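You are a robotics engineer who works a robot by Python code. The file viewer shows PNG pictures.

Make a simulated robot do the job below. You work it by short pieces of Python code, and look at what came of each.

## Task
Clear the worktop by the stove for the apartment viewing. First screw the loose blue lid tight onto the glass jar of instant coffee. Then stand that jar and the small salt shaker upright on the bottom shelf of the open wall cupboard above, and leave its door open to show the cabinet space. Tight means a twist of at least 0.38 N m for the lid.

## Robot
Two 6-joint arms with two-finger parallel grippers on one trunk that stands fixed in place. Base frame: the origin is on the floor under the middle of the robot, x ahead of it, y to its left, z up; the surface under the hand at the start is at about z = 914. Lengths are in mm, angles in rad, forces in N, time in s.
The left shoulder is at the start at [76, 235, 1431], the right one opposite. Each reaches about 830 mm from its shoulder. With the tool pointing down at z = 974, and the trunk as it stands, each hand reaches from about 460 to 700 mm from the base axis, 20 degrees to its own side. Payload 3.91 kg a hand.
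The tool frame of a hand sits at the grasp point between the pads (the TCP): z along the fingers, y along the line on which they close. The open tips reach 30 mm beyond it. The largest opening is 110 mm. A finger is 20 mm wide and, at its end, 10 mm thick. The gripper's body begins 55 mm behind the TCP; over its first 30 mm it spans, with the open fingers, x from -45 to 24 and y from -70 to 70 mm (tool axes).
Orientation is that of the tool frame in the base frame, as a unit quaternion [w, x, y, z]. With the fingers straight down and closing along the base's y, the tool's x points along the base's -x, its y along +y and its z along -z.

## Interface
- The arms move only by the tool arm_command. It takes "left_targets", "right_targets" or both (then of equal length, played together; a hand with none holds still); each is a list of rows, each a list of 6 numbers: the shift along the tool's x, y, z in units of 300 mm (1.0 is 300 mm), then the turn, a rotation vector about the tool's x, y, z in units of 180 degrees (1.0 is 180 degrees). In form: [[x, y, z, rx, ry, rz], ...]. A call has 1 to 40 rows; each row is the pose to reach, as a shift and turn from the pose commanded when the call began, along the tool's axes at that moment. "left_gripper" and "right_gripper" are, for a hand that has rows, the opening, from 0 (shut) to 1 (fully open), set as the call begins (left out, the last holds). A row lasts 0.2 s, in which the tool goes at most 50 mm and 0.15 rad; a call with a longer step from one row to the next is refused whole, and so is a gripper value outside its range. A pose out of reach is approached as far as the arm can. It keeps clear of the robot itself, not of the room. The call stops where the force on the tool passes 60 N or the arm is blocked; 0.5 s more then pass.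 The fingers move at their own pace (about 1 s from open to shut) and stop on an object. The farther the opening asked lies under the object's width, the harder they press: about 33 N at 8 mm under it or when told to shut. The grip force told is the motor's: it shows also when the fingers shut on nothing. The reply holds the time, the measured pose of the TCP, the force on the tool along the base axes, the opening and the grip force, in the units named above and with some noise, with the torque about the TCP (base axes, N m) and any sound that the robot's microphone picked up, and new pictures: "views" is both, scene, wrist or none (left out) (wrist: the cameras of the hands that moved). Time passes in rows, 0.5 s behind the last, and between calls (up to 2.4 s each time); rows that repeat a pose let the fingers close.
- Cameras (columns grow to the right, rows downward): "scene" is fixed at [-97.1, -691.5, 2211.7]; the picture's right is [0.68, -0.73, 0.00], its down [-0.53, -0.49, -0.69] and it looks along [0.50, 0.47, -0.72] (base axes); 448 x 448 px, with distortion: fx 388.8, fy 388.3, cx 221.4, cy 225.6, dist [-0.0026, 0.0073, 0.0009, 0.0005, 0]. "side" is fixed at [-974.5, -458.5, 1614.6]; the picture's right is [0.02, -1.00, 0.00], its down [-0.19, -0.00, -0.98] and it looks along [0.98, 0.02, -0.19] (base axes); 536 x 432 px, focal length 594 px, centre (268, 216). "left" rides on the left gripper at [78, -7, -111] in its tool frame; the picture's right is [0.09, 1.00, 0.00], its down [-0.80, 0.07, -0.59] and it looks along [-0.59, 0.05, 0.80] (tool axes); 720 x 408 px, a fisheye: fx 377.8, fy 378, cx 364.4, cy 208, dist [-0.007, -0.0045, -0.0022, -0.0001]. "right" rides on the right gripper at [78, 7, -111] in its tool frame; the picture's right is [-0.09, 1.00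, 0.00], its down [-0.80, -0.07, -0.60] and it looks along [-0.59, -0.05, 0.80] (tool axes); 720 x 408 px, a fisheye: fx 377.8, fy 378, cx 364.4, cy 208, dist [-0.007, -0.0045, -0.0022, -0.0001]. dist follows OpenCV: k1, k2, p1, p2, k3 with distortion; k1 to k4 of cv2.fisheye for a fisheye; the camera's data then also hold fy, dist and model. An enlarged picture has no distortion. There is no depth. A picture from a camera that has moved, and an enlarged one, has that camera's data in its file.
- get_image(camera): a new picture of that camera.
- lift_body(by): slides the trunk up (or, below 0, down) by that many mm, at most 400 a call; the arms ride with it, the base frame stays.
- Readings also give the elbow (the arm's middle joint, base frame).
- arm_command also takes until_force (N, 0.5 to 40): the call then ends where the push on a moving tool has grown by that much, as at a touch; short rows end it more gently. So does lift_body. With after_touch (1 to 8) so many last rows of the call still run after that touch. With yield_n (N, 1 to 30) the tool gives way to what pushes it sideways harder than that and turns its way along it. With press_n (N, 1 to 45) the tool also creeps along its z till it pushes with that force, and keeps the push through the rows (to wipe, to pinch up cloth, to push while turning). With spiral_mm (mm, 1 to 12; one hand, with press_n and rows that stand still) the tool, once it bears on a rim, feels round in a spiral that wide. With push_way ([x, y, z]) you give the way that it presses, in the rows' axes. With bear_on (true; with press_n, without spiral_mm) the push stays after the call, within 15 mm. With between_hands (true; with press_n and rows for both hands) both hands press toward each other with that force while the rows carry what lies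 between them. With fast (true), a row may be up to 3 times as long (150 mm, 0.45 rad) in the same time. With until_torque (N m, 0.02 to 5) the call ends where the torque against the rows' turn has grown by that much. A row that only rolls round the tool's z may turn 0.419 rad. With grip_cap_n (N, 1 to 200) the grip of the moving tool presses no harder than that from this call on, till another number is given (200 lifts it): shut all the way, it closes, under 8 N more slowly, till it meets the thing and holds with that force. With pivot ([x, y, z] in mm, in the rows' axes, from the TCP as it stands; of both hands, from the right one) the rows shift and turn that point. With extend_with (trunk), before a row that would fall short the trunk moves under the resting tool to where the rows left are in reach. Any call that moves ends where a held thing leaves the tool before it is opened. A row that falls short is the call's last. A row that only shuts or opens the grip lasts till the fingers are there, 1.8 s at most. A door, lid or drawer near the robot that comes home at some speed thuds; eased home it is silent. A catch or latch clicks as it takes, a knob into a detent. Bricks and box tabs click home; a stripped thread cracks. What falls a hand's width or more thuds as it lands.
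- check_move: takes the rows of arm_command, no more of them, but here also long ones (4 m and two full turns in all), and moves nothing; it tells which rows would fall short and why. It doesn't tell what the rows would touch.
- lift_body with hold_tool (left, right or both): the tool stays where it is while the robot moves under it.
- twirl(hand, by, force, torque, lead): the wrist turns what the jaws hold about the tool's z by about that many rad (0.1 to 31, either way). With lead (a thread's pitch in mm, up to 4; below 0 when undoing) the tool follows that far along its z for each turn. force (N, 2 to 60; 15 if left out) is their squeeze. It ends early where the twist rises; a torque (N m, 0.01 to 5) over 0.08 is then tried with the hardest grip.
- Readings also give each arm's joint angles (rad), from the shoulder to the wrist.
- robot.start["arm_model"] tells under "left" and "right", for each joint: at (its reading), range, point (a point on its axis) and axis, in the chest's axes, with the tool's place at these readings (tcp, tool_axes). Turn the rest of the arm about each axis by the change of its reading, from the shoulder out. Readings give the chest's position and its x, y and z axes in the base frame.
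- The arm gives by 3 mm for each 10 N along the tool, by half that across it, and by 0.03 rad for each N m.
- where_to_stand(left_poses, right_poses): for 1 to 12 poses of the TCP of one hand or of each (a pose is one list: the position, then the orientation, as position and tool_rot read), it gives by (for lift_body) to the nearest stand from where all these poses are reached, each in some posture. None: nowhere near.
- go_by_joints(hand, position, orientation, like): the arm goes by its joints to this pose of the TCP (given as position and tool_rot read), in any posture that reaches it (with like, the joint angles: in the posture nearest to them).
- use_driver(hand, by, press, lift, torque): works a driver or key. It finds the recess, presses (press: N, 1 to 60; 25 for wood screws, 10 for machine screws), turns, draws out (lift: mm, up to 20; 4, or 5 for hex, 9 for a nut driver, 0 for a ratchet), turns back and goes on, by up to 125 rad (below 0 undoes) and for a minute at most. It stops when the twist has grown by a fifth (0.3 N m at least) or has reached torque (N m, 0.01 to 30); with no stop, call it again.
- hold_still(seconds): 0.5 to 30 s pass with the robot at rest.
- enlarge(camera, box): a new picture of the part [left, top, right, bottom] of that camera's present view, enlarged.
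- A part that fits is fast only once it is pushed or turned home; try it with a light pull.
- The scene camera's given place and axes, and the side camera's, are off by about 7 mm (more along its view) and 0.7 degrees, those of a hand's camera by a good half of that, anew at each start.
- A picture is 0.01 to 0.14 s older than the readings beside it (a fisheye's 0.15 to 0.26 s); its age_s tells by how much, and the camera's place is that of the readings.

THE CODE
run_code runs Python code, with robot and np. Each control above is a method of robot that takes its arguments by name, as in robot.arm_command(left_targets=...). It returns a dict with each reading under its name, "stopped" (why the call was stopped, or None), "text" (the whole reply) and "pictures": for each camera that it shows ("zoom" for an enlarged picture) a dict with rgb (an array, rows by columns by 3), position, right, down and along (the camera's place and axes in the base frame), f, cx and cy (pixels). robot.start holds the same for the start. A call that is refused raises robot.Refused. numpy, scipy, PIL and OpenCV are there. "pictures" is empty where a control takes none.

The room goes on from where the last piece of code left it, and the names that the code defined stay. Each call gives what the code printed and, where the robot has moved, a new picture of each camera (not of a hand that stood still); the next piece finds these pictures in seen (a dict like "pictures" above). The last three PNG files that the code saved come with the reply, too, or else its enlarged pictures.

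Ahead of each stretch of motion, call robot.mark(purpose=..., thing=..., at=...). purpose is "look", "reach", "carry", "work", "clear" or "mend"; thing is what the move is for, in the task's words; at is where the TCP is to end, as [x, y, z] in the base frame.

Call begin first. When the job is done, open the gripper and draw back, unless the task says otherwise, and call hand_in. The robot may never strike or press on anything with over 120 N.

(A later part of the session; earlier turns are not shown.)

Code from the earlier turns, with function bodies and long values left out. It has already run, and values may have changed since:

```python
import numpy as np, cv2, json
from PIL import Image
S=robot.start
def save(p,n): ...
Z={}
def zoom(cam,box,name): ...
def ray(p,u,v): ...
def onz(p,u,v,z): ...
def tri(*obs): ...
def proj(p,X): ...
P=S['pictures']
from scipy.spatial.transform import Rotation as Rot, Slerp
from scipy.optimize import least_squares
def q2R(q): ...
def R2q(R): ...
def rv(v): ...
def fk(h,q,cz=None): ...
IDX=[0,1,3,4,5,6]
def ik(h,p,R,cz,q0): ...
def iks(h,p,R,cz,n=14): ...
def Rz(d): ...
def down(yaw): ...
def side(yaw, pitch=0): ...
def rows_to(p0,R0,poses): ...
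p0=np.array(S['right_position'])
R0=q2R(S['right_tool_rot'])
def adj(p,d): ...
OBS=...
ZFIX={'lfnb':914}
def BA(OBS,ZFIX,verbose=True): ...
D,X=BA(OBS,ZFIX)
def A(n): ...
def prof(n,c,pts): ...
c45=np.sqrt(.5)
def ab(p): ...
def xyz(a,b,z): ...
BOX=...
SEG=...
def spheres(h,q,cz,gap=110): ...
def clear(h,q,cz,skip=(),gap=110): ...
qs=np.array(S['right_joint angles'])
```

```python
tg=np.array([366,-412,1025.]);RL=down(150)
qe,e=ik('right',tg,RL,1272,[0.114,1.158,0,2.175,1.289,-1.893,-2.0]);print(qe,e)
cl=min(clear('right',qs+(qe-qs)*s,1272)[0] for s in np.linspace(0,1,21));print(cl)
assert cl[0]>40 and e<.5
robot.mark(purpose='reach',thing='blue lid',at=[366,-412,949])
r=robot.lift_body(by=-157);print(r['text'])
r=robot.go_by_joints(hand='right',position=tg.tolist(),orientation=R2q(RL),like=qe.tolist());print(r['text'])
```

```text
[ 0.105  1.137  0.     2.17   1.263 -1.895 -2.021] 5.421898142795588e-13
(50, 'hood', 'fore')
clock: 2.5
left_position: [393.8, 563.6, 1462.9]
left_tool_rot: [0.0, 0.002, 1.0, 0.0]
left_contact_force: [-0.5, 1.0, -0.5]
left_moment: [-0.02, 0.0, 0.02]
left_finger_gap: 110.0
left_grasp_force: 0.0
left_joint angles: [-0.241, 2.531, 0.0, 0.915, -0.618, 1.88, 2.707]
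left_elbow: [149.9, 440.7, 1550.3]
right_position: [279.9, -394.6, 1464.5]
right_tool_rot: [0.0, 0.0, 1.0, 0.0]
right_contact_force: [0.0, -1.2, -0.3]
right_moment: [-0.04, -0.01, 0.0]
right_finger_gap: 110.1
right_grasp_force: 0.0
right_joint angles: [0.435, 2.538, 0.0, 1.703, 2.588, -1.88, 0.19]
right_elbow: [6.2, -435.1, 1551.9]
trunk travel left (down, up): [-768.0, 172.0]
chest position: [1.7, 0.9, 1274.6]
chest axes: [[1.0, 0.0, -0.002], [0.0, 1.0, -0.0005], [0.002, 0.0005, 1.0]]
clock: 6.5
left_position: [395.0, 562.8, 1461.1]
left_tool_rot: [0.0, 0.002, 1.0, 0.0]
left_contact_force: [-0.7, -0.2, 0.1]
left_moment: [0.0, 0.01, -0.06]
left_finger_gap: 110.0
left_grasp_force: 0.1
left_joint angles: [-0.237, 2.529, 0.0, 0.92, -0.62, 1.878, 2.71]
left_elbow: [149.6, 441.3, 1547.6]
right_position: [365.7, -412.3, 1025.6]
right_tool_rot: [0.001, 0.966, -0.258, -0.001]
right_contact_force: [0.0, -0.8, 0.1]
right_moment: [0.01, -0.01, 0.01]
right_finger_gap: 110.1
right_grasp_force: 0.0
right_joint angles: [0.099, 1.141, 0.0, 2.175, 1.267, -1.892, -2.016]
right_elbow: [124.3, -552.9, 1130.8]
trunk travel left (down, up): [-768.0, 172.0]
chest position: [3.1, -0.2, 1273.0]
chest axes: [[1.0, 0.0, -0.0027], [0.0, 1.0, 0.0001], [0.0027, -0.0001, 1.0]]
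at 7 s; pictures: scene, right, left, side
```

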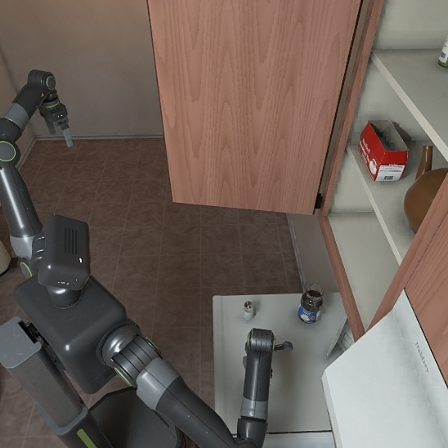

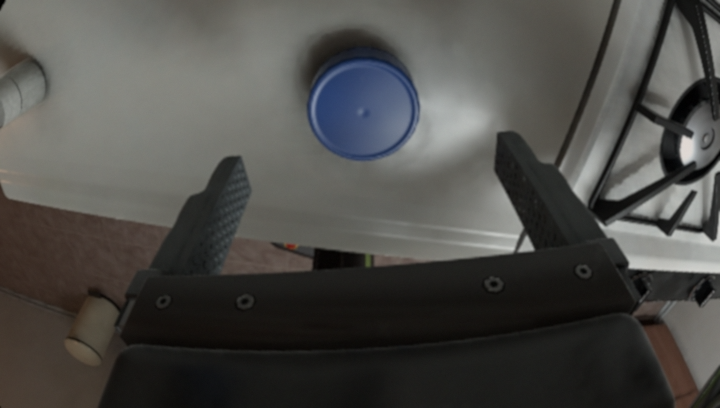

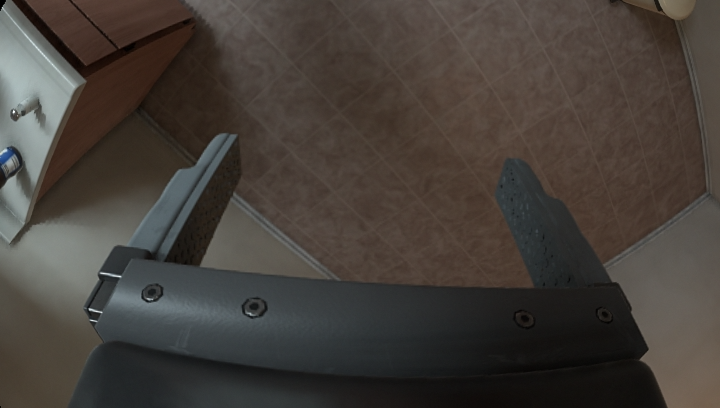

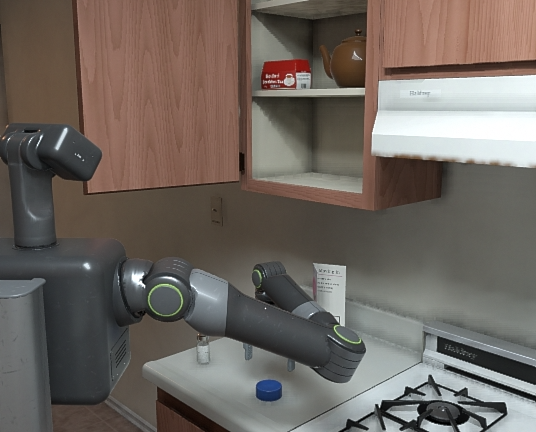

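```python
LAST=r
Z['r1']=seen['right'];Z['l1']=seen['left']
zoom('right',[295,35,435,175],'r1z')
zoom('side',[225,330,315,410],'s1z')
zoom('right',[190,100,560,300],'r1f')
```

```text
r1z {'position': array([ 429.5, -456.2, 1136.9]), 'right': array([-0.575, -0.818,  0.005]), 'down': array([-0.654,  0.463,  0.599]), 'along': array([-0.492,  0.341, -0.801]), 'f': 1746.0, 'cx': 356.7, 'cy': 872.8, 'age_s': 0.196, 'rgb': (720, 720, 3)}
s1z {'position': array([-974.5, -458.5, 1614.6]), 'right': array([ 0.023, -1.   ,  0.   ]), 'down': array([-0.189, -0.004, -0.982]), 'along': array([ 0.982,  0.023, -0.189]), 'f': 3204.7, 'cx': 257.2, 'cy': -615.6, 'age_s': 0.031, 'rgb': (432, 536, 3)}
r1f {'position': array([ 429.5, -456.2, 1136.9]), 'right': array([-0.575, -0.818,  0.005]), 'down': array([-0.654,  0.463,  0.599]), 'along': array([-0.492,  0.341, -0.801]), 'f': 651.7, 'cx': 335.3, 'cy': 376.5, 'age_s': 0.196, 'rgb': (720, 720, 3)}
at 7 s; pictures: r1z.png, s1z.png, r1f.png
```

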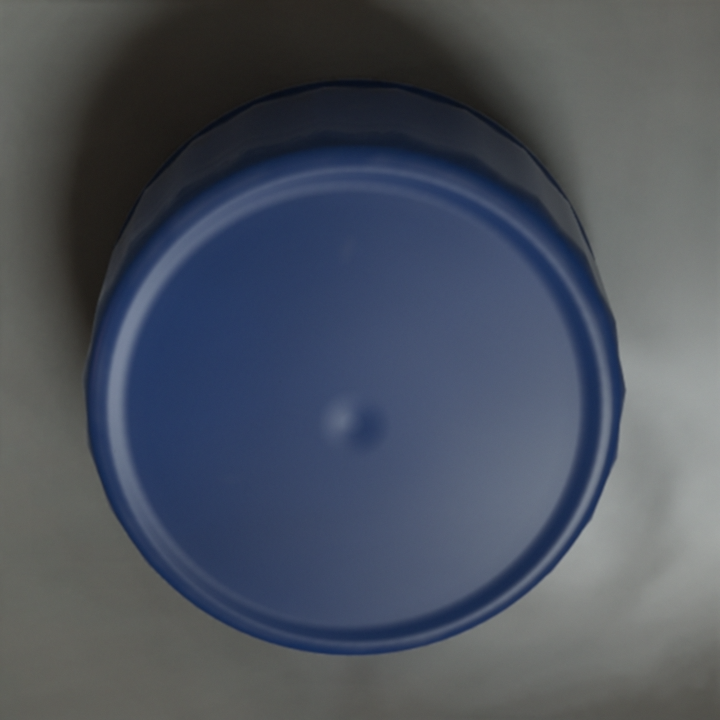

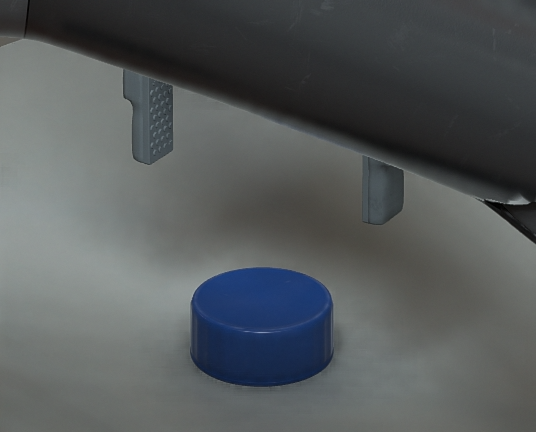

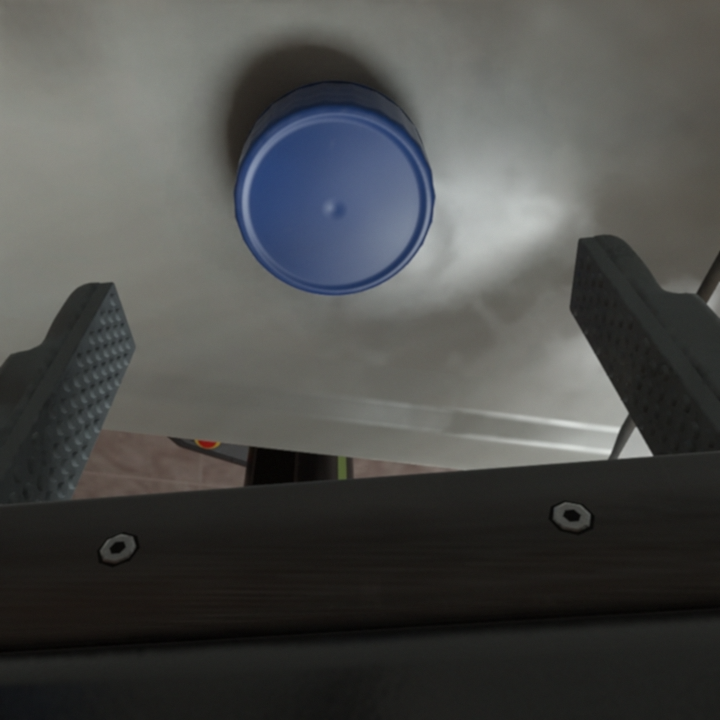

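```python
pT=np.array(LAST['right_position']);RT=q2R(LAST['right_tool_rot'])
T=lambda v: pT+RT@np.array(v,float)
for n,u,v in [('r1f',113,282),('r1f',136,347),('r1f',578,238),('r1f',570,309)]:
    print((RT.T@(onz(Z[n],u,v,pT[2]-30)-pT)).round(1),(RT.T@(onz(A(n),u,v,pT[2]-30)-pT)).round(1))
print(proj(A('s1z'),[T([-10,-55,30]),T([10,-55,30]),T([-10,55,30])]))
print(onz(Z['r1z'],356,424,940),onz(A('r1z'),356,424,940))
KNOWN=[(('r1f',113,282),T([10,-55,30])),(('r1f',136,347),T([-10,-55,30])),(('r1f',578,238),T([10,55,30])),(('r1f',570,309),T([-10,55,30])),
(('s1z',151,165),T([-10,-55,30])),(('s1z',173,149),T([10,-55,30])),(('s1z',363,221),T([-10,55,30]))]
def BA(OBS,ZFIX,KNOWN,verbose=True):
    cams='scrl'; names=list(OBS)
    x0=np.r_[np.zeros(24),np.concatenate([tri(*[(Z[n],u,v) for n,u,v in OBS[k]])[0] for k in names])]
    def f(x,show=False):
        r=[]
        for i,c in enumerate(cams):
            s=np.array([4,4,6,.45,.45,.45])*(1 if c in 'sc' else .55); r+=list(x[6*i:6*i+6]/s)
        def res(n,u,v,X):
            i=cams.index(n[0]); o,d=ray(adj(Z[n],x[6*i:6*i+6]),u,v); e=np.cross(X-o,d)
            r.extend(e/max(.5,np.linalg.norm(X-o)*.0009)); return round(float(np.linalg.norm(e)),1)
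        for j,k in enumerate(names):
            X=x[24+3*j:27+3*j]; es=[res(*o,X) for o in OBS[k]]
            if k in ZFIX: r.append((X[2]-ZFIX[k])/1.)
            if show: print(k,X.round(1),'ab',ab(X)[0,:2].round(),es)
        es=[res(*o,X) for o,X in KNOWN]
        if show: print('known',es)
        return np.array(r)
    s=least_squares(f,x0,loss='soft_l1'); f(s.x,verbose)
    D={c:s.x[6*i:6*i+6] for i,c in enumerate(cams)}; print(D)
    return D,{k:s.x[24+3*j:27+3*j] for j,k in enumerate(names)}
OBS['lid']=[('s1z',262,297.5),('c1',139.5,328),('rl',141.5,272),('ll',192,451),('r1z',356,424)]
OBS['shaker'].append(('l1',11.5,116))
OBS['doorfree'].append(('sF',87,193))
D,X=BA(OBS,ZFIX,KNOWN)
def circ(p,pts,z):
    Q=np.array([onz(p,u,v,z)[:2] for u,v in pts]); s=least_squares(lambda c:np.linalg.norm(Q-c[:2],axis=1)-c[2],[*Q.mean(0),30]); return s.x,np.abs(s.fun).max()
print(circ(A('r1z'),[(85,385),(88,448),(108,510),(200,612),(355,656),(500,611),(590,520),(625,392),(616,322)],938))
print(circ(A('r1z'),[(145,190),(250,107),(355,80),(460,101),(555,182)],915))
```

```text
[  5.8 -54.1  29.9] [  7.8 -54.4  29.9]
[-13.5 -53.7  29.9] [-11.4 -54.2  29.9]
[ 7.  57.5 30.1] [ 7.8 56.5 30.1]
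[-12.4  58.   30.2] [-11.5  56.8  30.2]
[[148.982 160.397]
 [173.35  144.649]
 [359.228 217.17 ]]
[ 362.758 -410.362  940.   ] [ 364.204 -410.358  940.   ]
jar [ 709.1 -388.9 1078.1] ab [776. 226.] [2.1, 0.7, 0.4, 1.3]
lid [ 366.1 -410.5  940.4] ab [549. -31.] [0.3, 1.2, 0.3, 0.3, 0.1]
shaker [ 549.7 -224.7 1001.9] ab [548. 230.] [0.6, 1.5, 0.8, 1.0, 0.8]
sticker [ 688.8 -418.4  956.6] ab [783. 191.] [0.3, 1.2, 0.3]
oLL [ 746.8 -348.  1394. ] ab [774. 282.] [0.1, 0.1]
oLR [ 468.1 -627.  1395.3] ab [ 774. -112.] [8.3, 0.8]
fbL [ 749.7 -317.8 1360.5] ab [755. 305.] [1.3, 0.6]
hinge [ 725.1 -311.2 1390. ] ab [733. 293.] [0.8, 0.4]
doorfree [ 465.8   43.5 1395.5] ab [299. 360.] [0.6, 0.3, 1.4]
lfnb [ 596.5 -536.6  914.6] ab [801.  42.] [1.6, 2.2, 0.4, 3.5]
lfnt [ 594.3 -534.2 1162.3] ab [798.  42.] [1.6, 0.2, 0.5]
lfft [ 689.  -527.6 1159. ] ab [860. 114.] [0.0, 0.0]
lffar [ 660.9 -618.7 1159.5] ab [905.  30.] [0.1, 0.0]
hood [ 245.1 -623.  1550.5] ab [ 614. -267.] [1.2, 0.3, 0.2]
hoodb [ 246.2 -624.  1508.8] ab [ 615. -267.] [0.8, 0.1, 0.2]
fbR [ 409.3 -656.7 1364.1] ab [ 754. -175.] [1.1, 0.1]
known [0.4, 0.4, 0.5, 0.4, 0.5, 1.3, 0.4]
{'s': array([-2.141, -0.187,  5.152,  0.053, -0.696, -0.067]), 'c': array([ 1.857, -1.716, -7.046,  0.774,  0.073,  0.262]), 'r': array([-2.148, -3.299,  0.283, -0.201, -0.088,  0.614]), 'l': array([ 0.102, -0.85 ,  1.067, -0.008,  0.09 , -0.135])}
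(array([ 365.911, -409.95 ,   31.858]), np.float64(0.31178647315068275))
(array([ 365.848, -410.254,   31.992]), np.float64(0.3618417909804883))
at 7 s; pictures: none, as the robot has not moved
```

```python
from scipy.interpolate import PchipInterpolator
CMD={'right':(tg.copy(),RL.copy()),'left':(np.array(LAST['left_position']),q2R(LAST['left_tool_rot']))}
def brief(r,h='right'):
    print('t',r['clock'],'stopped',r['stopped'],'| pos',r[h+'_position'],'F',r[h+'_contact_force'],'M',r[h+'_moment'],'gap',r[h+'_finger_gap'],'grip',r[h+'_grasp_force'],'q',r[h+'_joint angles'],'chest',r['chest position'],'toolz',q2R(r[h+'_tool_rot'])[:,2].round(3))
    print('\n'.join(l for l in r['text'].split('\n') if not l.startswith(('left_','right_','clock','trunk travel','chest'))))
def path(h,wps,v=42,w=.135,ease=True):
    W=[CMD[h]]+[(np.array(p,float),R) for p,R in wps]
    c=np.r_[0,np.cumsum([max(np.linalg.norm(b[0]-a[0])/v,Rot.from_matrix(a[1].T@b[1]).magnitude()/w,1e-3) for a,b in zip(W,W[1:])])]
    fp=PchipInterpolator(c,np.array([p for p,_ in W])); fr=Slerp(c,Rot.from_matrix([R for _,R in W]))
    for n in range(max(1,int(c[-1])),200):
        wt=np.ones(n)
        if ease and n>=3:
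            wt[0]=.5;wt[-1]=.35
            if n>=5: wt[-2]=.7
        s=np.minimum(np.cumsum(wt)/wt.sum()*c[-1],c[-1]); ps=np.vstack([W[0][0],fp(s)]);Rs=[W[0][1]]+list(fr(s).as_matrix())
        if np.linalg.norm(np.diff(ps,axis=0),axis=1).max()<=min(49,v*1.17) and max(Rot.from_matrix(a.T@b).magnitude() for a,b in zip(Rs,Rs[1:]))<=w*1.09: return list(zip(ps[1:],Rs[1:]))
def run(h,poses,grip=None,**kw):
    global LAST
    a={h+'_targets':rows_to(*CMD[h],poses)}
    if grip is not None: a[h+'_gripper']=grip
    r=robot.arm_command(**a,**kw); LAST=r
    if r['stopped'] or 'press_n' in kw: CMD[h]=(np.array(r[h+'_position']),q2R(r[h+'_tool_rot']))
    else: CMD[h]=(np.array(poses[-1][0],float),poses[-1][1])
    brief(r,h); return r
def sim(h,poses,skip=(),gap=110,q=None):
    q=np.array(LAST[h+'_joint angles']) if q is None else q;cz=LAST['chest position'][2]
    for p,R in poses:
        q,e=ik(h,p,R,cz,q); print(np.round(p),q[IDX].round(2),round(e,1),clear(h,q,cz,skip,gap)[:2])
    return q
robot.mark(purpose='reach',thing='blue lid',at=[366,-410.3,949.5])
run('right',path('right',[([366,-410.3,949.5],RL)],v=28),grip=0.74)
run('right',[CMD['right']],grip=0)
zoom('right',[255,60,485,290],'r2z')
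zoom('side',[225,330,315,410],'s2z')
```

```text
t 7.8 stopped None | pos [364.4, -411.7, 950.8] F [-1.7, 0.2, -1.2] M [-0.02, 0.01, 0.04] gap 81.2 grip 0.0 q [0.007, 0.92, 0.0, 2.096, 0.993, -1.888, -2.182] chest [3.0, 0.0, 1273.1] toolz [-0.006 -0.    -1.   ]
right joints allow a turn about the tool's z of: [5.061, -0.698]
t 8.9 stopped None | pos [363.2, -411.7, 950.0] F [0.4, -1.1, 2.1] M [-0.06, 0.05, 0.01] gap 64.7 grip 32.5 q [0.002, 0.925, 0.0, 2.101, 0.991, -1.88, -2.18] chest [2.9, 0.1, 1273.1] toolz [ 0.003 -0.005 -1.   ]
right joints allow a turn about the tool's z of: [5.061, -0.698]
r2z {'position': array([ 427.9, -455.3, 1063.3]), 'right': array([-0.575, -0.819,  0.   ]), 'down': array([-0.659,  0.463,  0.593]), 'along': array([-0.485,  0.34 , -0.805]), 'f': 1081.6, 'cx': 341.0, 'cy': 468.6, 'age_s': 0.194, 'rgb': (720, 720, 3)}
s2z {'position': array([-974.5, -458.5, 1614.6]), 'right': array([ 0.023, -1.   ,  0.   ]), 'down': array([-0.189, -0.004, -0.982]), 'along': array([ 0.982,  0.023, -0.189]), 'f': 3204.7, 'cx': 257.2, 'cy': -615.6, 'age_s': 0.029, 'rgb': (432, 536, 3)}
at 9 s; pictures: scene, right, side, r2z.png, s2z.png
```

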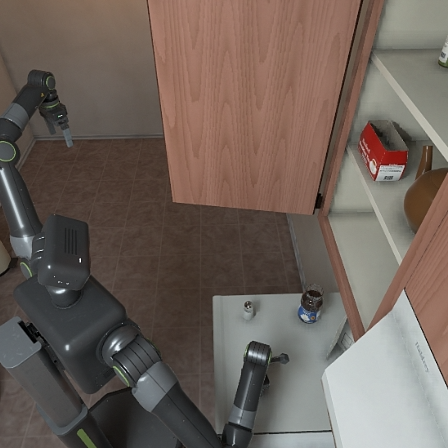

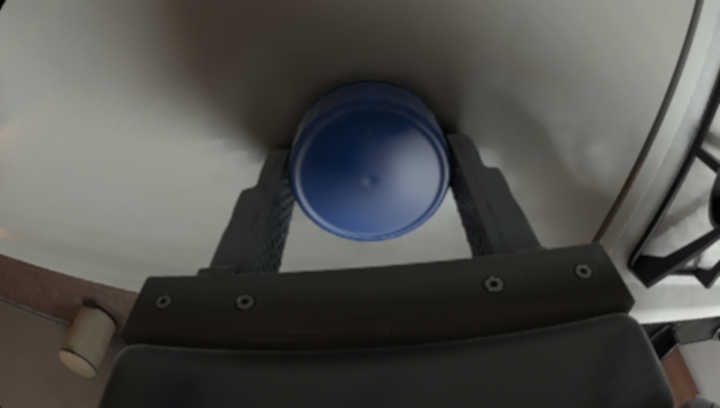

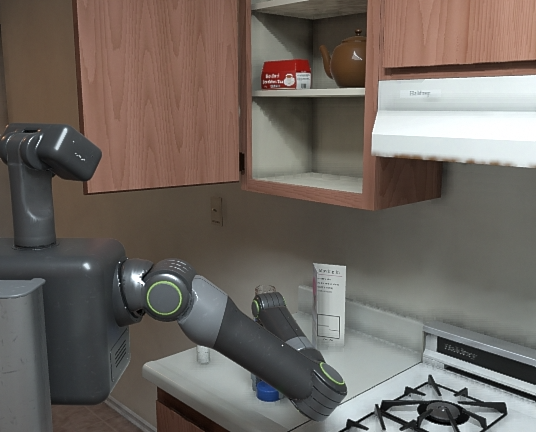

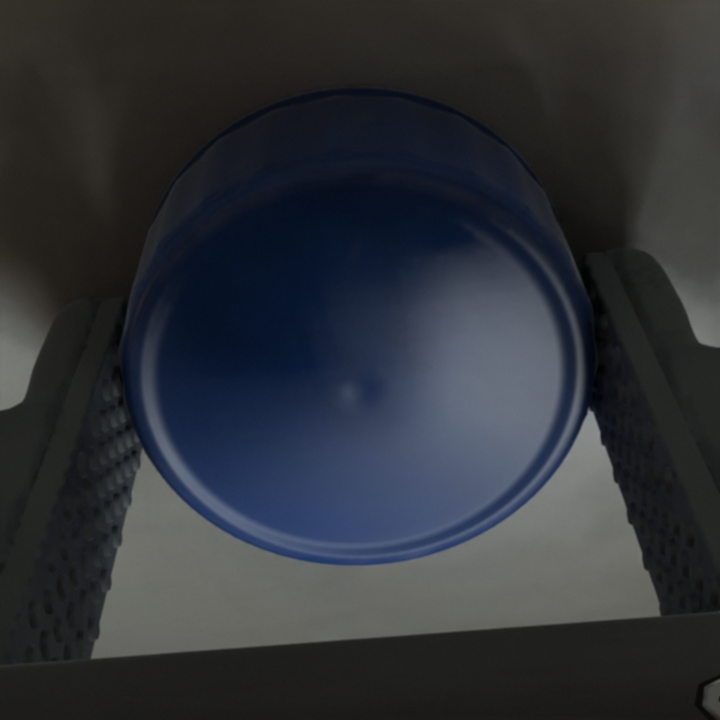

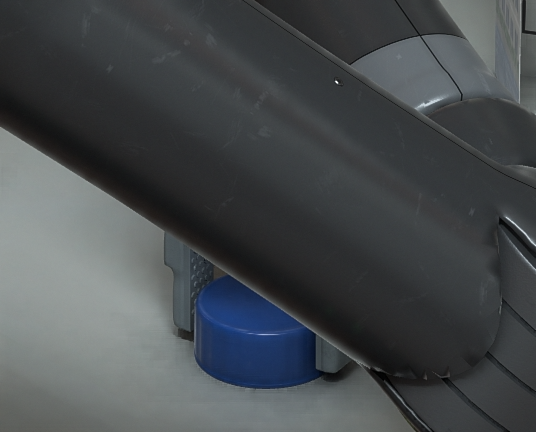

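```python
def toolcam(p,h='right'):
    # picture in tool frame using nominal mount + fitted correction
    q=dict(p); P0=S['pictures'][h]; R=q2R(S[h+'_tool_rot'])
    q['position']=np.array([78,7 if h=='right' else -7,-111.]); 
    for k in('right','down','along'): q[k]=R.T@P0[k]
    return adj(q,D[h[0]])
pT=np.array(LAST['right_position']);RT=q2R(LAST['right_tool_rot'])
print(RT.T@(Z['r2z']['position']-pT), [ (RT.T@Z['r2z'][k]) for k in('right','down','along')])
for p,zt,zb in((A('r2z'),940.4,915),(toolcam(Z['r2z']),10.5,36)):
    print(onz(p,357,393,zt),circ(p,[(172,184),(250,116),(355,88),(450,107),(540,187)],zb))
tc=toolcam(Z['r2z']);print(onz(tc,123,298,30),onz(tc,586,253,30))
wp=[([385,-410,1020],RL),([500,-402,1115],RL),([620,-394,1140],RL),([700,-389,1140],RL)]
CMD['right']=(pT,RL)
pp=path('right',wp);sim('right',pp,gap=65)
print(robot.check_move(right_targets=rows_to(*CMD['right'],pp+[([710,-389,1130],RL),([710,-389,1088],RL),([714,-389,1088],RL),([718,-389,1088],RL),([722,-389,1088],RL)]))['text'])
```

```text
[  78.388    5.704 -112.902] [array([-0.088,  0.996,  0.002]), array([-0.799, -0.069, -0.597]), array([-0.594, -0.054,  0.802])]
[ 366.953 -412.344  940.4  ] (array([ 367.153, -412.594,   31.582]), np.float64(0.18791079703197866))
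[ 4.516  0.16  10.5  ] (array([ 4.619,  0.221, 31.296]), np.float64(0.18979343559108486))
[ 11.406 -32.516  30.   ] [11.916 33.147 30.   ]
[ 368. -411.  973.] [ 0.04  0.97  2.11  1.06 -1.9  -2.14] 0.0 [(28, 'counter', 'finger'), (65, 'stove', 'upper')]
[ 382. -410. 1015.] [ 0.15  1.03  2.12  1.18 -1.97 -2.08] 0.0 [(70, 'counter', 'finger'), (88, 'stove', 'upper')]
[ 406. -408. 1050.] [ 0.26  1.06  2.08  1.25 -2.01 -2.06] 5.8 [(103, 'counter', 'finger'), (104, 'stove', 'upper')]
[ 441. -406. 1082.] [ 0.37  1.07  2.    1.29 -2.01 -2.08] 20.0 [(101, 'lf1', 'cam'), (117, 'stove', 'upper')]
[ 480. -403. 1107.] [ 0.48  1.03  1.9   1.27 -2.01 -2.13] 35.5 [(87, 'lf1', 'cam'), (99, 'cupbot', 'fore')]
[ 520. -401. 1122.] [ 0.57  0.96  1.79  1.18 -2.01 -2.2 ] 48.3 [(74, 'cupbot', 'fore'), (74, 'lf1', 'cam')]
[ 564. -398. 1133.] [ 0.69  0.86  1.63  1.04 -2.01 -2.32] 57.4 [(46, 'cupbot', 'fore'), (70, 'lf1', 'cam')]
[ 609. -395. 1140.] [ 0.85  0.72  1.37  0.81 -2.01 -2.48] 57.1 [(17, 'cupbot', 'fore'), (31, 'jar', 'finger')]
[ 653. -392. 1140.] [ 1.19  0.57  0.77  0.43 -2.01 -2.74] 33.9 [(-13, 'cupbot', 'fore'), (18, 'cupL', 'fore')]
[ 684. -390. 1140.] [ 1.24  0.54  0.71  0.37 -2.01 -2.74] 5.8 [(-21, 'cupbot', 'fore'), (-1, 'cupL', 'fore')]
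[ 700. -389. 1140.] [ 1.3   0.53  0.6   0.34 -1.95 -2.77] 0.0 [(-22, 'cupbot', 'fore'), (-9, 'cupL', 'fore')]
right hand would fall short: row 3, 4, 5, 6, 7, 8, 9, 10, 11, 12, 13, 14, 15, 16 (row 3: joint 5 at its end (1 is at the shoulder); short by 21.0 mm and 0.0 rad; no clear posture reaches the last pose from here; it does with the tool turned by [0.14, -0.506, 0.0] rad about the base axes; with extend_with the robot looks for a place from which the rows are in reach)
at 9 s; pictures: scene, side
```

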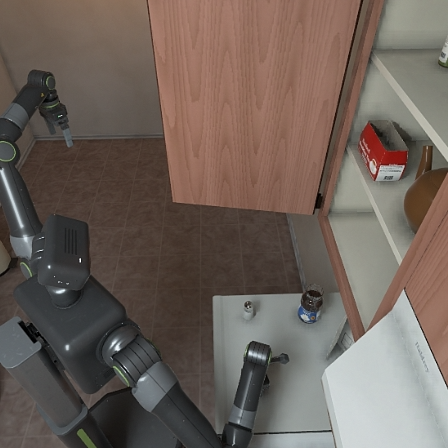

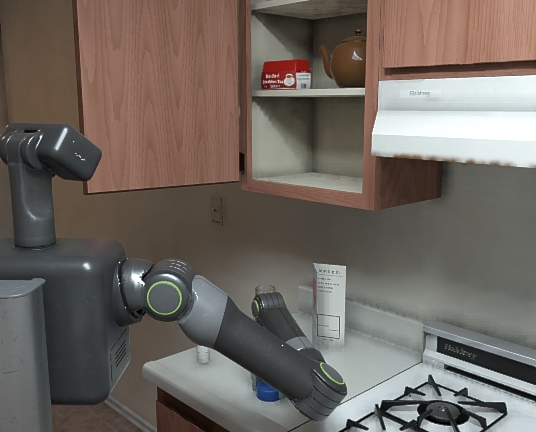

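```python
zoom('side',[225,270,315,342],'s3w')
print(proj(A('s3w'),[pT+[0,0,190],pT+[0,0,190]-35*ray(A('s3w'),200,200)[1]*0-35*np.array(A('s3w')['down'])]))
zoom('side',[230,150,320,222],'s3c')
print(proj(A('s3c'),[xyz(754,226,z) for z in (1360,1370,1397)]))
zoom('scene',[300,185,375,260],'c3c')
```

```text
s3w {'position': array([-974.5, -458.5, 1614.6]), 'right': array([ 0.023, -1.   ,  0.   ]), 'down': array([-0.189, -0.004, -0.982]), 'along': array([ 0.982,  0.023, -0.189]), 'f': 3534.4, 'cx': 256.1, 'cy': -320.0, 'age_s': 0.029, 'rgb': (432, 536, 3)}
[[264.345 222.748]
 [264.344 134.305]]
s3c {'position': array([-974.5, -458.5, 1614.6]), 'right': array([ 0.023, -1.   ,  0.   ]), 'down': array([-0.189, -0.004, -0.982]), 'along': array([ 0.982,  0.023, -0.189]), 'f': 3534.4, 'cx': 226.3, 'cy': 394.7, 'age_s': 0.029, 'rgb': (432, 536, 3)}
[[176.665 261.381]
 [176.585 240.574]
 [176.369 184.162]]
c3c {'position': array([ -97.1, -691.5, 2211.7]), 'right': array([ 0.684, -0.729,  0.   ]), 'down': array([-0.526, -0.494, -0.692]), 'along': array([ 0.505,  0.474, -0.722]), 'f': 2319.1, 'cx': -468.3, 'cy': 242.7, 'age_s': 0.03, 'rgb': (448, 448, 3)}
at 9 s; pictures: s3w.png, s3c.png, c3c.png
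```

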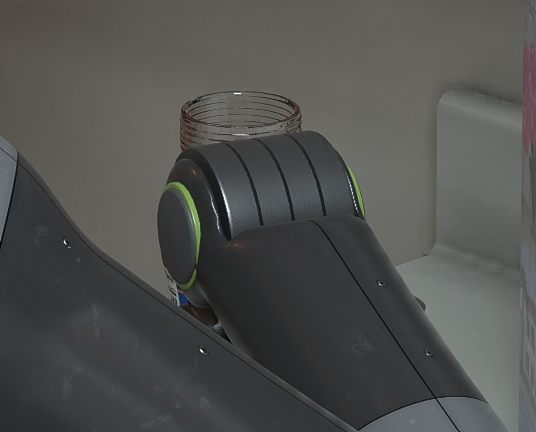

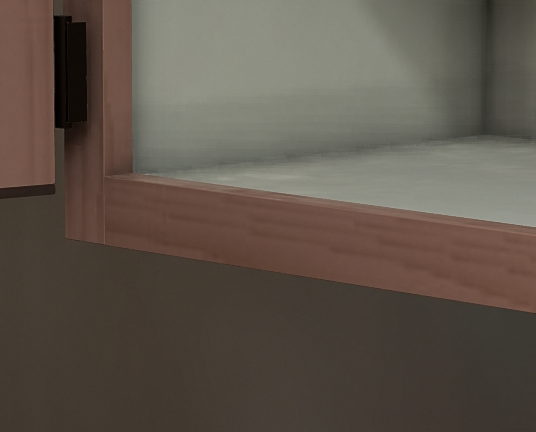

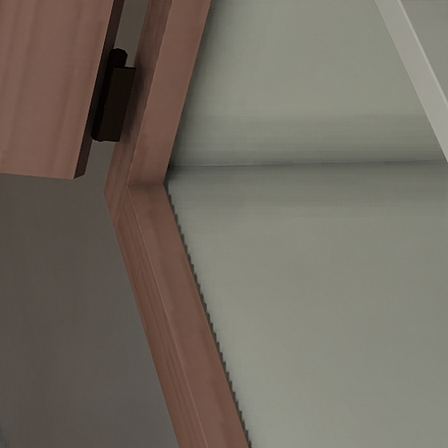

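```python
OBS['fbL']=[('s3c',65,238),('c3c',104,193)]
OBS['oLLf']=[('s3c',105,176),('c3c',127,184)]
OBS['oLL']=[('s3c',133,174),('c3c',165,184)]
OBS['hinge']=[('s3c',54,185),('c3c',75,178)]
OBS.pop('oLR',None)
OBS['jar'][0]=('s3w',240.5,109.5)
D,X=BA(OBS,ZFIX,KNOWN)
BOX['cupbot']=([752,-178,1362],[1070,310,1397]);BOX['cupL']=([752,265,1362],[1070,310,2200])
_sp=spheres
def spheres(h,q,cz,gap=110):
    o=_sp(h,q,cz,gap); k=0;out=[]
    for c,r_,n in o:
        if n=='fore': r_=[52,50,48,45,42,40,38,36][k];k+=1
        out.append((c,r_,n))
    return out
def tilt(R,deg,yaw=-12): return rv(np.radians(-deg)*(Rz(yaw)@[0,1,0]))@R
wp=[([385,-410,1000],tilt(RL,3)),([500,-402,1075],tilt(RL,14)),([600,-395,1118],tilt(RL,17)),([660,-380,1128],tilt(RL,10))]
pp=path('right',wp);q=sim('right',pp+[([690,-386,1123],tilt(RL,3)),([707,-388,1121],RL),([707,-388,1090],RL)],gap=65)
print(robot.check_move(right_targets=rows_to(*CMD['right'],pp+[([707,-388,1121],RL),([710,-389,1088],RL),([714,-389,1088],RL),([718,-389,1088],RL),([722,-389,1088],RL)]))['text'],len(pp))
```

```text
jar [ 709.1 -388.8 1078.1] ab [776. 226.] [2.3, 0.6, 0.3, 1.3]
lid [ 366.1 -410.5  940.4] ab [549. -31.] [0.3, 1.0, 0.3, 0.3, 0.1]
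shaker [ 549.7 -224.7 1001.9] ab [548. 230.] [0.6, 1.5, 0.9, 1.0, 0.8]
sticker [ 688.7 -418.3  956.7] ab [783. 191.] [0.3, 1.1, 0.3]
oLL [ 743.9 -349.8 1395.3] ab [773. 279.] [0.1, 0.0]
fbL [ 749.7 -316.  1362.7] ab [754. 307.] [0.4, 0.2]
hinge [ 718.5 -312.9 1393.2] ab [729. 287.] [0.3, 0.1]
doorfree [ 465.6   43.2 1395.6] ab [299. 360.] [0.8, 0.4, 1.2]
lfnb [ 596.5 -536.6  914.6] ab [801.  42.] [1.5, 2.3, 0.4, 3.5]
lfnt [ 594.4 -534.2 1162.3] ab [798.  43.] [1.7, 0.2, 0.5]
lfft [ 689.  -527.6 1159. ] ab [860. 114.] [0.1, 0.0]
lffar [ 661.  -618.8 1159.4] ab [905.  30.] [0.1, 0.0]
hood [ 245.1 -622.9 1550.7] ab [ 614. -267.] [1.2, 0.1, 0.2]
hoodb [ 246.3 -623.8 1509. ] ab [ 615. -267.] [0.9, 0.2, 0.2]
fbR [ 409.3 -656.7 1364.1] ab [ 754. -175.] [1.2, 0.2]
oLLf [ 729.6 -336.4 1396.4] ab [754. 278.] [0.6, 0.3]
known [0.5, 0.4, 0.5, 0.5, 0.5, 1.4, 0.4]
{'s': array([-2.417, -0.138,  4.718,  0.059, -0.682, -0.055]), 'c': array([ 1.827, -1.763, -6.068,  0.763,  0.073,  0.243]), 'r': array([-2.154, -3.296,  0.278, -0.201, -0.085,  0.602]), 'l': array([ 0.084, -0.87 ,  1.056, -0.005,  0.091, -0.137])}
[ 370. -411.  971.] [ 0.04  0.97  2.12  1.04 -1.89 -2.14] 0.0 [(26, 'counter', 'finger'), (64, 'stove', 'upper')]
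[ 390. -410. 1006.] [ 0.13  1.01  2.13  1.1  -1.92 -2.1 ] 0.0 [(61, 'counter', 'finger'), (81, 'stove', 'upper')]
[ 421. -407. 1033.] [ 0.24  0.99  2.09  1.08 -1.96 -2.1 ] 0.0 [(81, 'stove', 'upper'), (86, 'counter', 'finger')]
[ 460. -405. 1055.] [ 0.36  0.93  2.02  1.01 -2.01 -2.15] 1.5 [(76, 'stove', 'upper'), (100, 'lf1', 'cam')]
[ 499. -402. 1075.] [ 0.46  0.87  1.95  0.93 -2.01 -2.21] 5.4 [(76, 'stove', 'upper'), (89, 'lf1', 'cam')]
[ 538. -400. 1094.] [ 0.57  0.82  1.83  0.86 -2.01 -2.29] 11.0 [(83, 'lf1', 'cam'), (84, 'stove', 'upper')]
[ 577. -397. 1111.] [ 0.68  0.75  1.7   0.76 -2.01 -2.38] 12.8 [(60, 'jar', 'finger'), (85, 'cupbot', 'wrist')]
[ 617. -392. 1122.] [ 0.81  0.67  1.51  0.64 -2.01 -2.48] 13.7 [(28, 'jar', 'finger'), (55, 'cupbot', 'wrist')]
[ 646. -384. 1127.] [ 0.93  0.6   1.31  0.55 -2.01 -2.55] 14.8 [(18, 'jar', 'finger'), (32, 'cupbot', 'wrist')]
[ 660. -380. 1128.] [ 0.99  0.57  1.2   0.49 -2.01 -2.59] 12.5 [(19, 'jar', 'finger'), (21, 'cupbot', 'wrist')]
[ 690 -386 1123] [ 1.17  0.53  0.82  0.39 -1.99 -2.71] 0.0 [(4, 'cupbot', 'wrist'), (15, 'jar', 'finger')]
[ 707 -388 1121] [ 1.3   0.51  0.52  0.33 -1.88 -2.78] 0.0 [(6, 'cupbot', 'wrist'), (12, 'jar', 'finger')]
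[ 707 -388 1090] [ 1.26  0.5   0.52  0.33 -1.83 -2.78] 0.0 [(-11, 'jar', 'finger'), (37, 'cupbot', 'wrist')]
right hand would fall short: row 5, 6, 7, 8, 9, 10, 11, 12, 13, 14, 15 (row 5: joint 5 at its end (1 is at the shoulder); short by 46.0 mm and 0.052 rad; no clear posture reaches the last pose from here; it does with the tool turned by [0.14, -0.506, 0.0] rad about the base axes; with extend_with the robot looks for a place from which the rows are in reach) 10
at 9 s; pictures: scene, side
```

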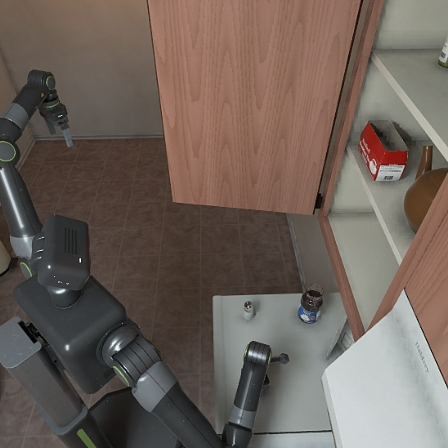

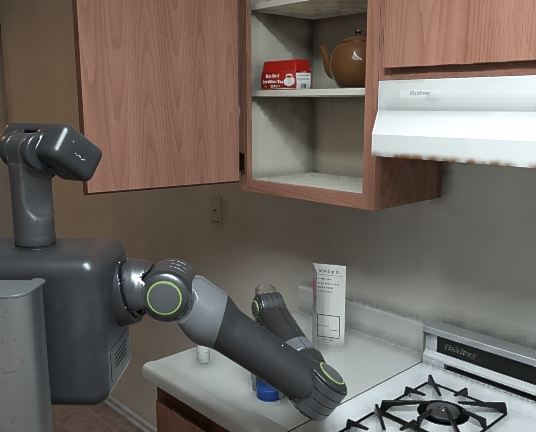

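```python
def spheres(h,q,cz,gap=110):
    o=_sp(h,q,cz,gap); k=0;out=[]
    for c,r_,n in o:
        if n=='fore': r_=[52,50,48,45,42,40,38,36][k];k+=1
        if n=='wrist': r_=36
        out.append((c,r_,n))
    return out
wp=[([390,-410,995],tilt(RL,5)),([500,-402,1060],tilt(RL,20)),([600,-393,1105],tilt(RL,25)),([664,-383,1120],tilt(RL,17))]
pp=path('right',wp);p2=[([680,-385,1121],tilt(RL,12)),([695,-387,1121],tilt(RL,6)),([707,-388,1121],RL),([707,-388,1090],RL)]
q=sim('right',pp+p2,gap=65)
print(robot.check_move(right_targets=rows_to(*CMD['right'],pp+p2+[([710,-389,1088],RL),([714,-389,1088],RL),([718,-389,1088],RL),([722,-389,1088],RL)]))['text'],len(pp))
```

```text
[ 373. -411.  970.] [ 0.04  0.96  2.12  1.03 -1.88 -2.15] 0.0 [(24, 'counter', 'finger'), (62, 'stove', 'upper')]
[ 397. -410. 1002.] [ 0.12  1.    2.13  1.05 -1.88 -2.11] 0.0 [(55, 'counter', 'finger'), (75, 'stove', 'upper')]
[ 430. -407. 1025.] [ 0.22  0.97  2.1   1.   -1.91 -2.13] 0.0 [(73, 'stove', 'upper'), (78, 'counter', 'finger')]
[ 468. -404. 1045.] [ 0.32  0.91  2.05  0.92 -1.93 -2.17] 0.0 [(66, 'stove', 'upper'), (97, 'counter', 'finger')]
[ 507. -401. 1063.] [ 0.42  0.84  1.99  0.82 -1.94 -2.23] 0.0 [(62, 'stove', 'upper'), (95, 'lf1', 'cam')]
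[ 544. -398. 1082.] [ 0.54  0.77  1.88  0.74 -1.96 -2.31] 0.0 [(69, 'stove', 'upper'), (90, 'jar', 'finger')]
[ 582. -395. 1099.] [ 0.64  0.71  1.77  0.65 -1.95 -2.38] 0.0 [(54, 'jar', 'finger'), (90, 'stove', 'upper')]
[ 621. -390. 1111.] [ 0.77  0.64  1.59  0.56 -1.97 -2.47] 0.0 [(24, 'jar', 'finger'), (82, 'cupbot', 'cam')]
[ 650. -386. 1117.] [ 0.88  0.59  1.41  0.5  -1.98 -2.53] 0.0 [(16, 'jar', 'finger'), (60, 'cupbot', 'fore')]
[ 664. -383. 1120.] [ 0.93  0.57  1.31  0.47 -1.97 -2.57] 0.0 [(16, 'jar', 'finger'), (48, 'cupbot', 'fore')]
[ 680 -385 1121] [ 1.03  0.55  1.12  0.44 -1.97 -2.63] 0.0 [(14, 'jar', 'finger'), (28, 'cupbot', 'fore')]
[ 695 -387 1121] [ 1.15  0.53  0.87  0.39 -1.95 -2.7 ] 0.0 [(11, 'jar', 'finger'), (16, 'cupbot', 'fore')]
[ 707 -388 1121] [ 1.3   0.51  0.52  0.33 -1.88 -2.78] 0.0 [(12, 'jar', 'finger'), (15, 'cupbot', 'fore')]
[ 707 -388 1090] [ 1.26  0.5   0.52  0.33 -1.83 -2.78] 0.0 [(-11, 'jar', 'finger'), (46, 'cupbot', 'fore')]
right hand would fall short: row 18 (row 18: the arm is stretched; short by 4.0 mm and 0.0 rad; no clear posture reaches the last pose from here; it does with the tool turned by [0.14, -0.506, 0.0] rad about the base axes; with extend_with the robot looks for a place from which the rows are in reach) 10
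at 9 s; pictures: scene, side
```

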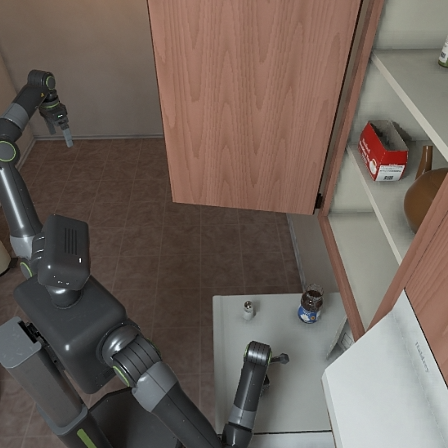

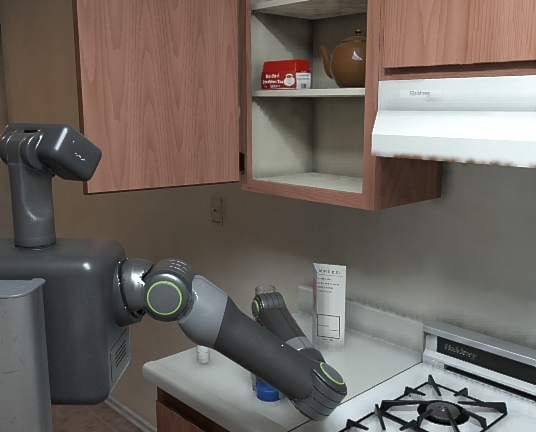

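```python
wp=[([390,-410,997],tilt(RL,5)),([500,-402,1065],tilt(RL,21)),([595,-392,1110],tilt(RL,26.5)),([660,-382,1124],tilt(RL,19.5))]
pp=path('right',wp,v=40)
c=robot.check_move(right_targets=rows_to(*CMD['right'],pp))['text'];print(c);assert 'every row' in c
robot.mark(purpose='carry',thing='blue lid',at=[707,-388,1095])
run('right',pp)
zoom('right',[265,0,465,130],'r4z')
zoom('side',[220,250,320,350],'s4z')
zoom('scene',[274,260,349,335],'c4z')
```

```text
every row is in reach
t 12.0 stopped None | pos [662.9, -381.1, 1122.5] F [0.6, -1.4, 0.9] M [-0.01, 0.02, 0.03] gap 64.7 grip 33.1 q [0.908, 0.579, 0.0, 1.379, 0.482, -1.96, -2.548] chest [4.9, 0.9, 1273.6] toolz [ 0.325 -0.068 -0.943]
right joints allow a turn about the tool's z of: [5.411, -0.349]
r4z {'position': array([ 687.6, -418.3, 1251.3]), 'right': array([-0.549, -0.825, -0.132]), 'down': array([-0.812,  0.49 ,  0.317]), 'along': array([-0.197,  0.281, -0.939]), 'f': 1181.5, 'cx': 357.8, 'cy': 857.9, 'age_s': 0.187, 'rgb': (720, 720, 3)}
s4z {'position': array([-974.5, -458.5, 1614.6]), 'right': array([ 0.023, -1.   ,  0.   ]), 'down': array([-0.189, -0.004, -0.982]), 'along': array([ 0.982,  0.023, -0.189]), 'f': 2563.7, 'cx': 259.4, 'cy': -146.9, 'age_s': 0.022, 'rgb': (432, 536, 3)}
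c4z {'position': array([ -97.1, -691.5, 2211.7]), 'right': array([ 0.684, -0.729,  0.   ]), 'down': array([-0.526, -0.494, -0.692]), 'along': array([ 0.505,  0.474, -0.722]), 'f': 2321.7, 'cx': -313.6, 'cy': -205.5, 'age_s': 0.023, 'rgb': (448, 448, 3)}
at 12 s; pictures: scene, right, side, r4z.png, s4z.png, c4z.png
```

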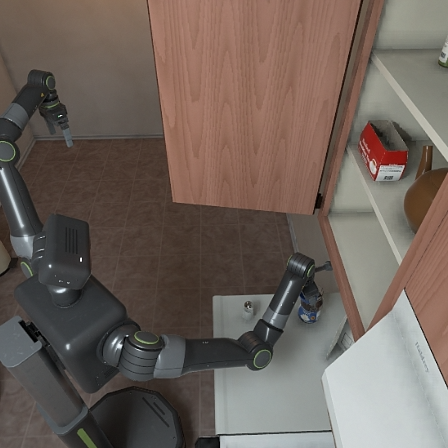

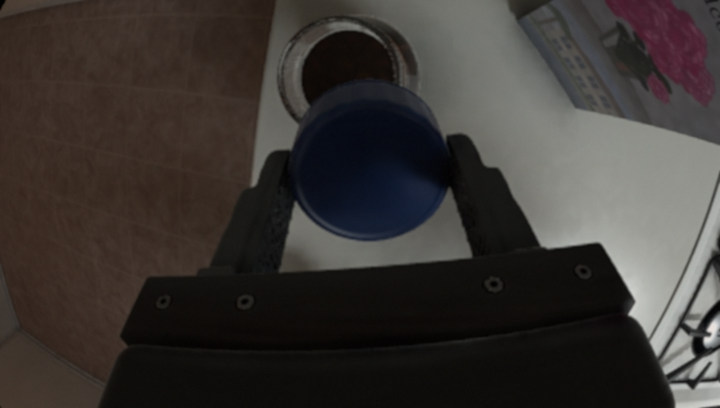

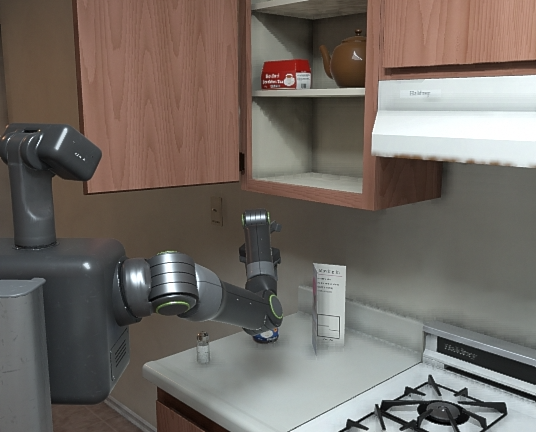

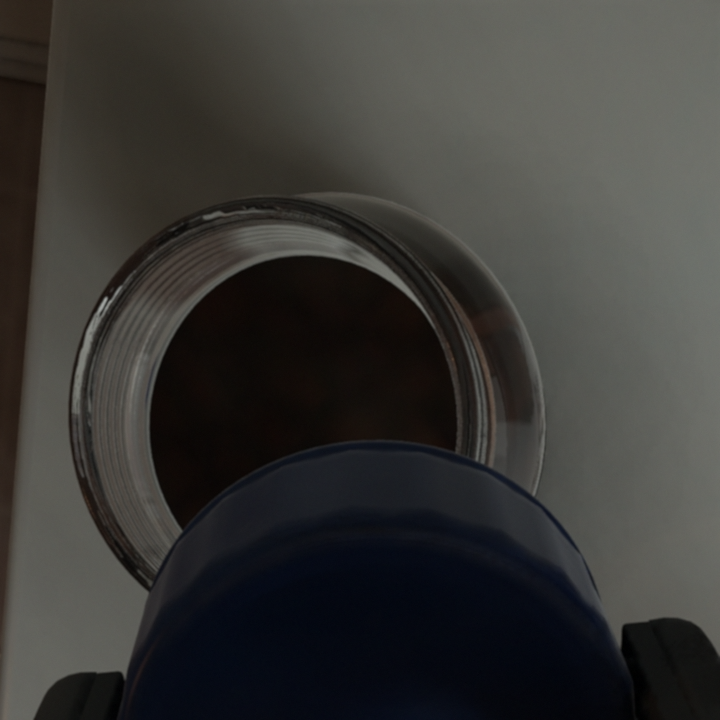

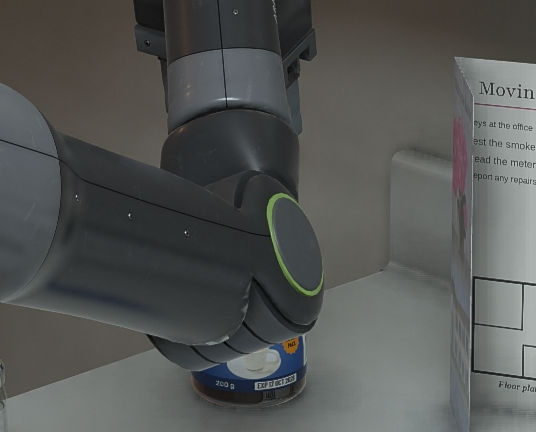

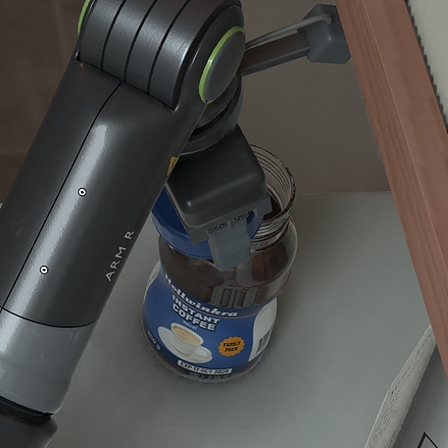

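```python
rim=[(150,590),(110,545),(82,488),(69,420),(76,352),(103,292),(150,238),(200,209),(260,196)]
print(circ(A('r4z'),rim,1077))
im=np.asarray(Z['r4z']['rgb']).astype(float)
im2=(255*np.clip(im/140,0,1)**.6).astype(np.uint8).copy()
c,_=circ(A('r4z'),rim,1077)
th=np.linspace(0,2*np.pi,72)
for u,v in proj(A('r4z'),np.c_[c[0]+c[2]*np.cos(th),c[1]+c[2]*np.sin(th),1077+0*th]): cv2.circle(im2,(int(round(u)),int(round(v))),1,(255,0,0),-1)
Image.fromarray(im2).save('o.png')
print('body',circ(A('r4z'),[(340,192),(400,205),(460,240),(510,298),(538,360),(546,420),(538,488)],1018))
ps=[];
for i in range(4):
    g=robot.get_image(camera='right');p=g['pictures']['right'];print(p['position'],p['along'],g.get('right_position'),g.get('clock'))
print(circ(toolcam(Z['r4z']),[(185,527),(240,479),(300,451),(375,440),(450,451),(520,486),(575,545)],38))
```

```text
(array([ 713.899, -390.691,   29.005]), np.float64(0.11393034898767951))
body (array([ 714.14 , -389.291,   40.949]), np.float64(0.13454036040997153))
[ 687.6 -418.3 1251.3] [-0.197  0.281 -0.939] None None
[ 687.6 -418.3 1251.3] [-0.197  0.281 -0.939] None None
[ 687.6 -418.3 1251.3] [-0.197  0.281 -0.939] None None
[ 687.6 -418.3 1251.3] [-0.197  0.281 -0.939] None None
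(array([ 3.588,  0.122, 32.023]), np.float64(0.04908953357535495))
at 12 s; pictures: o.png
```

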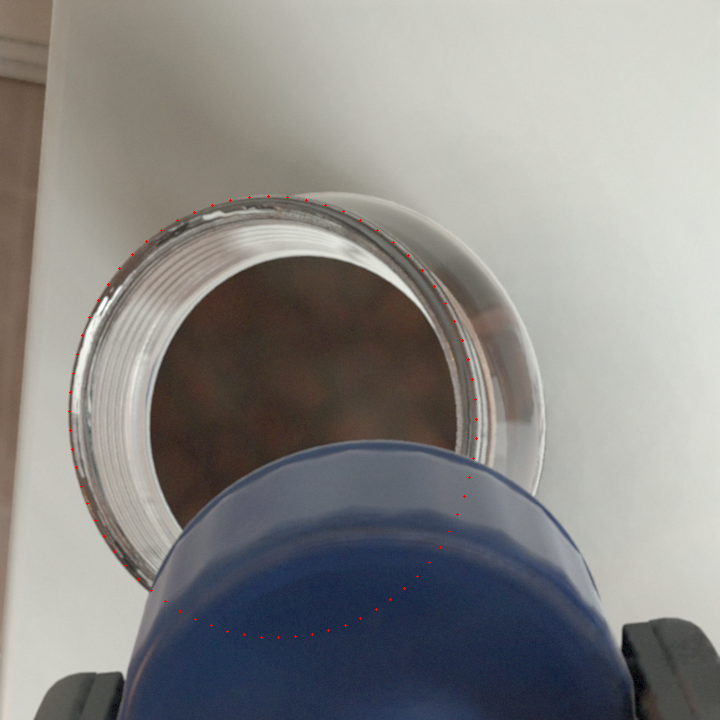

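```python
CMD['right']=(np.array([662.8,-380.6,1123.5]),CMD['right'][1])
pp=path('right',[([683,-384,1123],tilt(RL,12.5)),([700,-387,1121.5],tilt(RL,5.3)),([710.5,-388.5,1119],RL)],v=12,w=.07)
sim('right',pp,gap=65)
c=robot.check_move(right_targets=rows_to(*CMD['right'],pp))['text'];print(c);assert 'every row' in c
run('right',pp)
zoom('right',[265,0,465,130],'r5z')
zoom('side',[220,260,320,350],'s5z')
zoom('scene',[274,260,349,335],'c5z')
```

```text
[ 669. -382. 1123.] [ 0.95  0.56  1.29  0.46 -1.96 -2.57] 0.0 [(19, 'jar', 'finger'), (44, 'cupbot', 'fore')]
[ 682. -384. 1123.] [ 1.02  0.55  1.14  0.43 -1.96 -2.62] 0.0 [(15, 'jar', 'finger'), (28, 'cupbot', 'fore')]
[ 692. -386. 1122.] [ 1.1   0.53  0.96  0.4  -1.96 -2.67] 0.0 [(12, 'jar', 'finger'), (18, 'cupbot', 'fore')]
[ 702. -387. 1121.] [ 1.19  0.52  0.76  0.37 -1.93 -2.72] 0.0 [(11, 'jar', 'finger'), (15, 'cupbot', 'fore')]
[ 708. -388. 1120.] [ 1.27  0.51  0.58  0.34 -1.88 -2.77] 0.0 [(11, 'jar', 'finger'), (16, 'cupbot', 'fore')]
[ 710. -388. 1119.] [ 1.33  0.51  0.46  0.32 -1.85 -2.79] 0.0 [(10, 'jar', 'finger'), (17, 'cupbot', 'fore')]
every row is in reach
t 14.3 stopped None | pos [710.3, -387.7, 1118.4] F [-0.2, -0.1, -0.6] M [0.01, 0.01, 0.0] gap 64.7 grip 33.5 q [1.299, 0.511, 0.0, 0.532, 0.328, -1.887, -2.779] chest [5.4, 0.9, 1273.6] toolz [-0.001 -0.002 -1.   ]
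right joints allow a turn about the tool's z of: [5.76, -0.175]
r5z {'position': array([ 774.3, -431.4, 1229.4]), 'right': array([-0.574, -0.819,  0.002]), 'down': array([-0.658,  0.463,  0.595]), 'along': array([-0.488,  0.34 , -0.804]), 'f': 1181.5, 'cx': 357.8, 'cy': 857.9, 'age_s': 0.215, 'rgb': (720, 720, 3)}
s5z {'position': array([-974.5, -458.5, 1614.6]), 'right': array([ 0.023, -1.   ,  0.   ]), 'down': array([-0.189, -0.004, -0.982]), 'along': array([ 0.982,  0.023, -0.189]), 'f': 2848.6, 'cx': 258.4, 'cy': -211.2, 'age_s': 0.016, 'rgb': (432, 536, 3)}
c5z {'position': array([ -97.1, -691.5, 2211.7]), 'right': array([ 0.684, -0.729,  0.   ]), 'down': array([-0.526, -0.494, -0.692]), 'along': array([ 0.505,  0.474, -0.722]), 'f': 2321.7, 'cx': -313.6, 'cy': -205.5, 'age_s': 0.018, 'rgb': (448, 448, 3)}
at 14 s; pictures: scene, right, side, r5z.png, s5z.png, c5z.png
```

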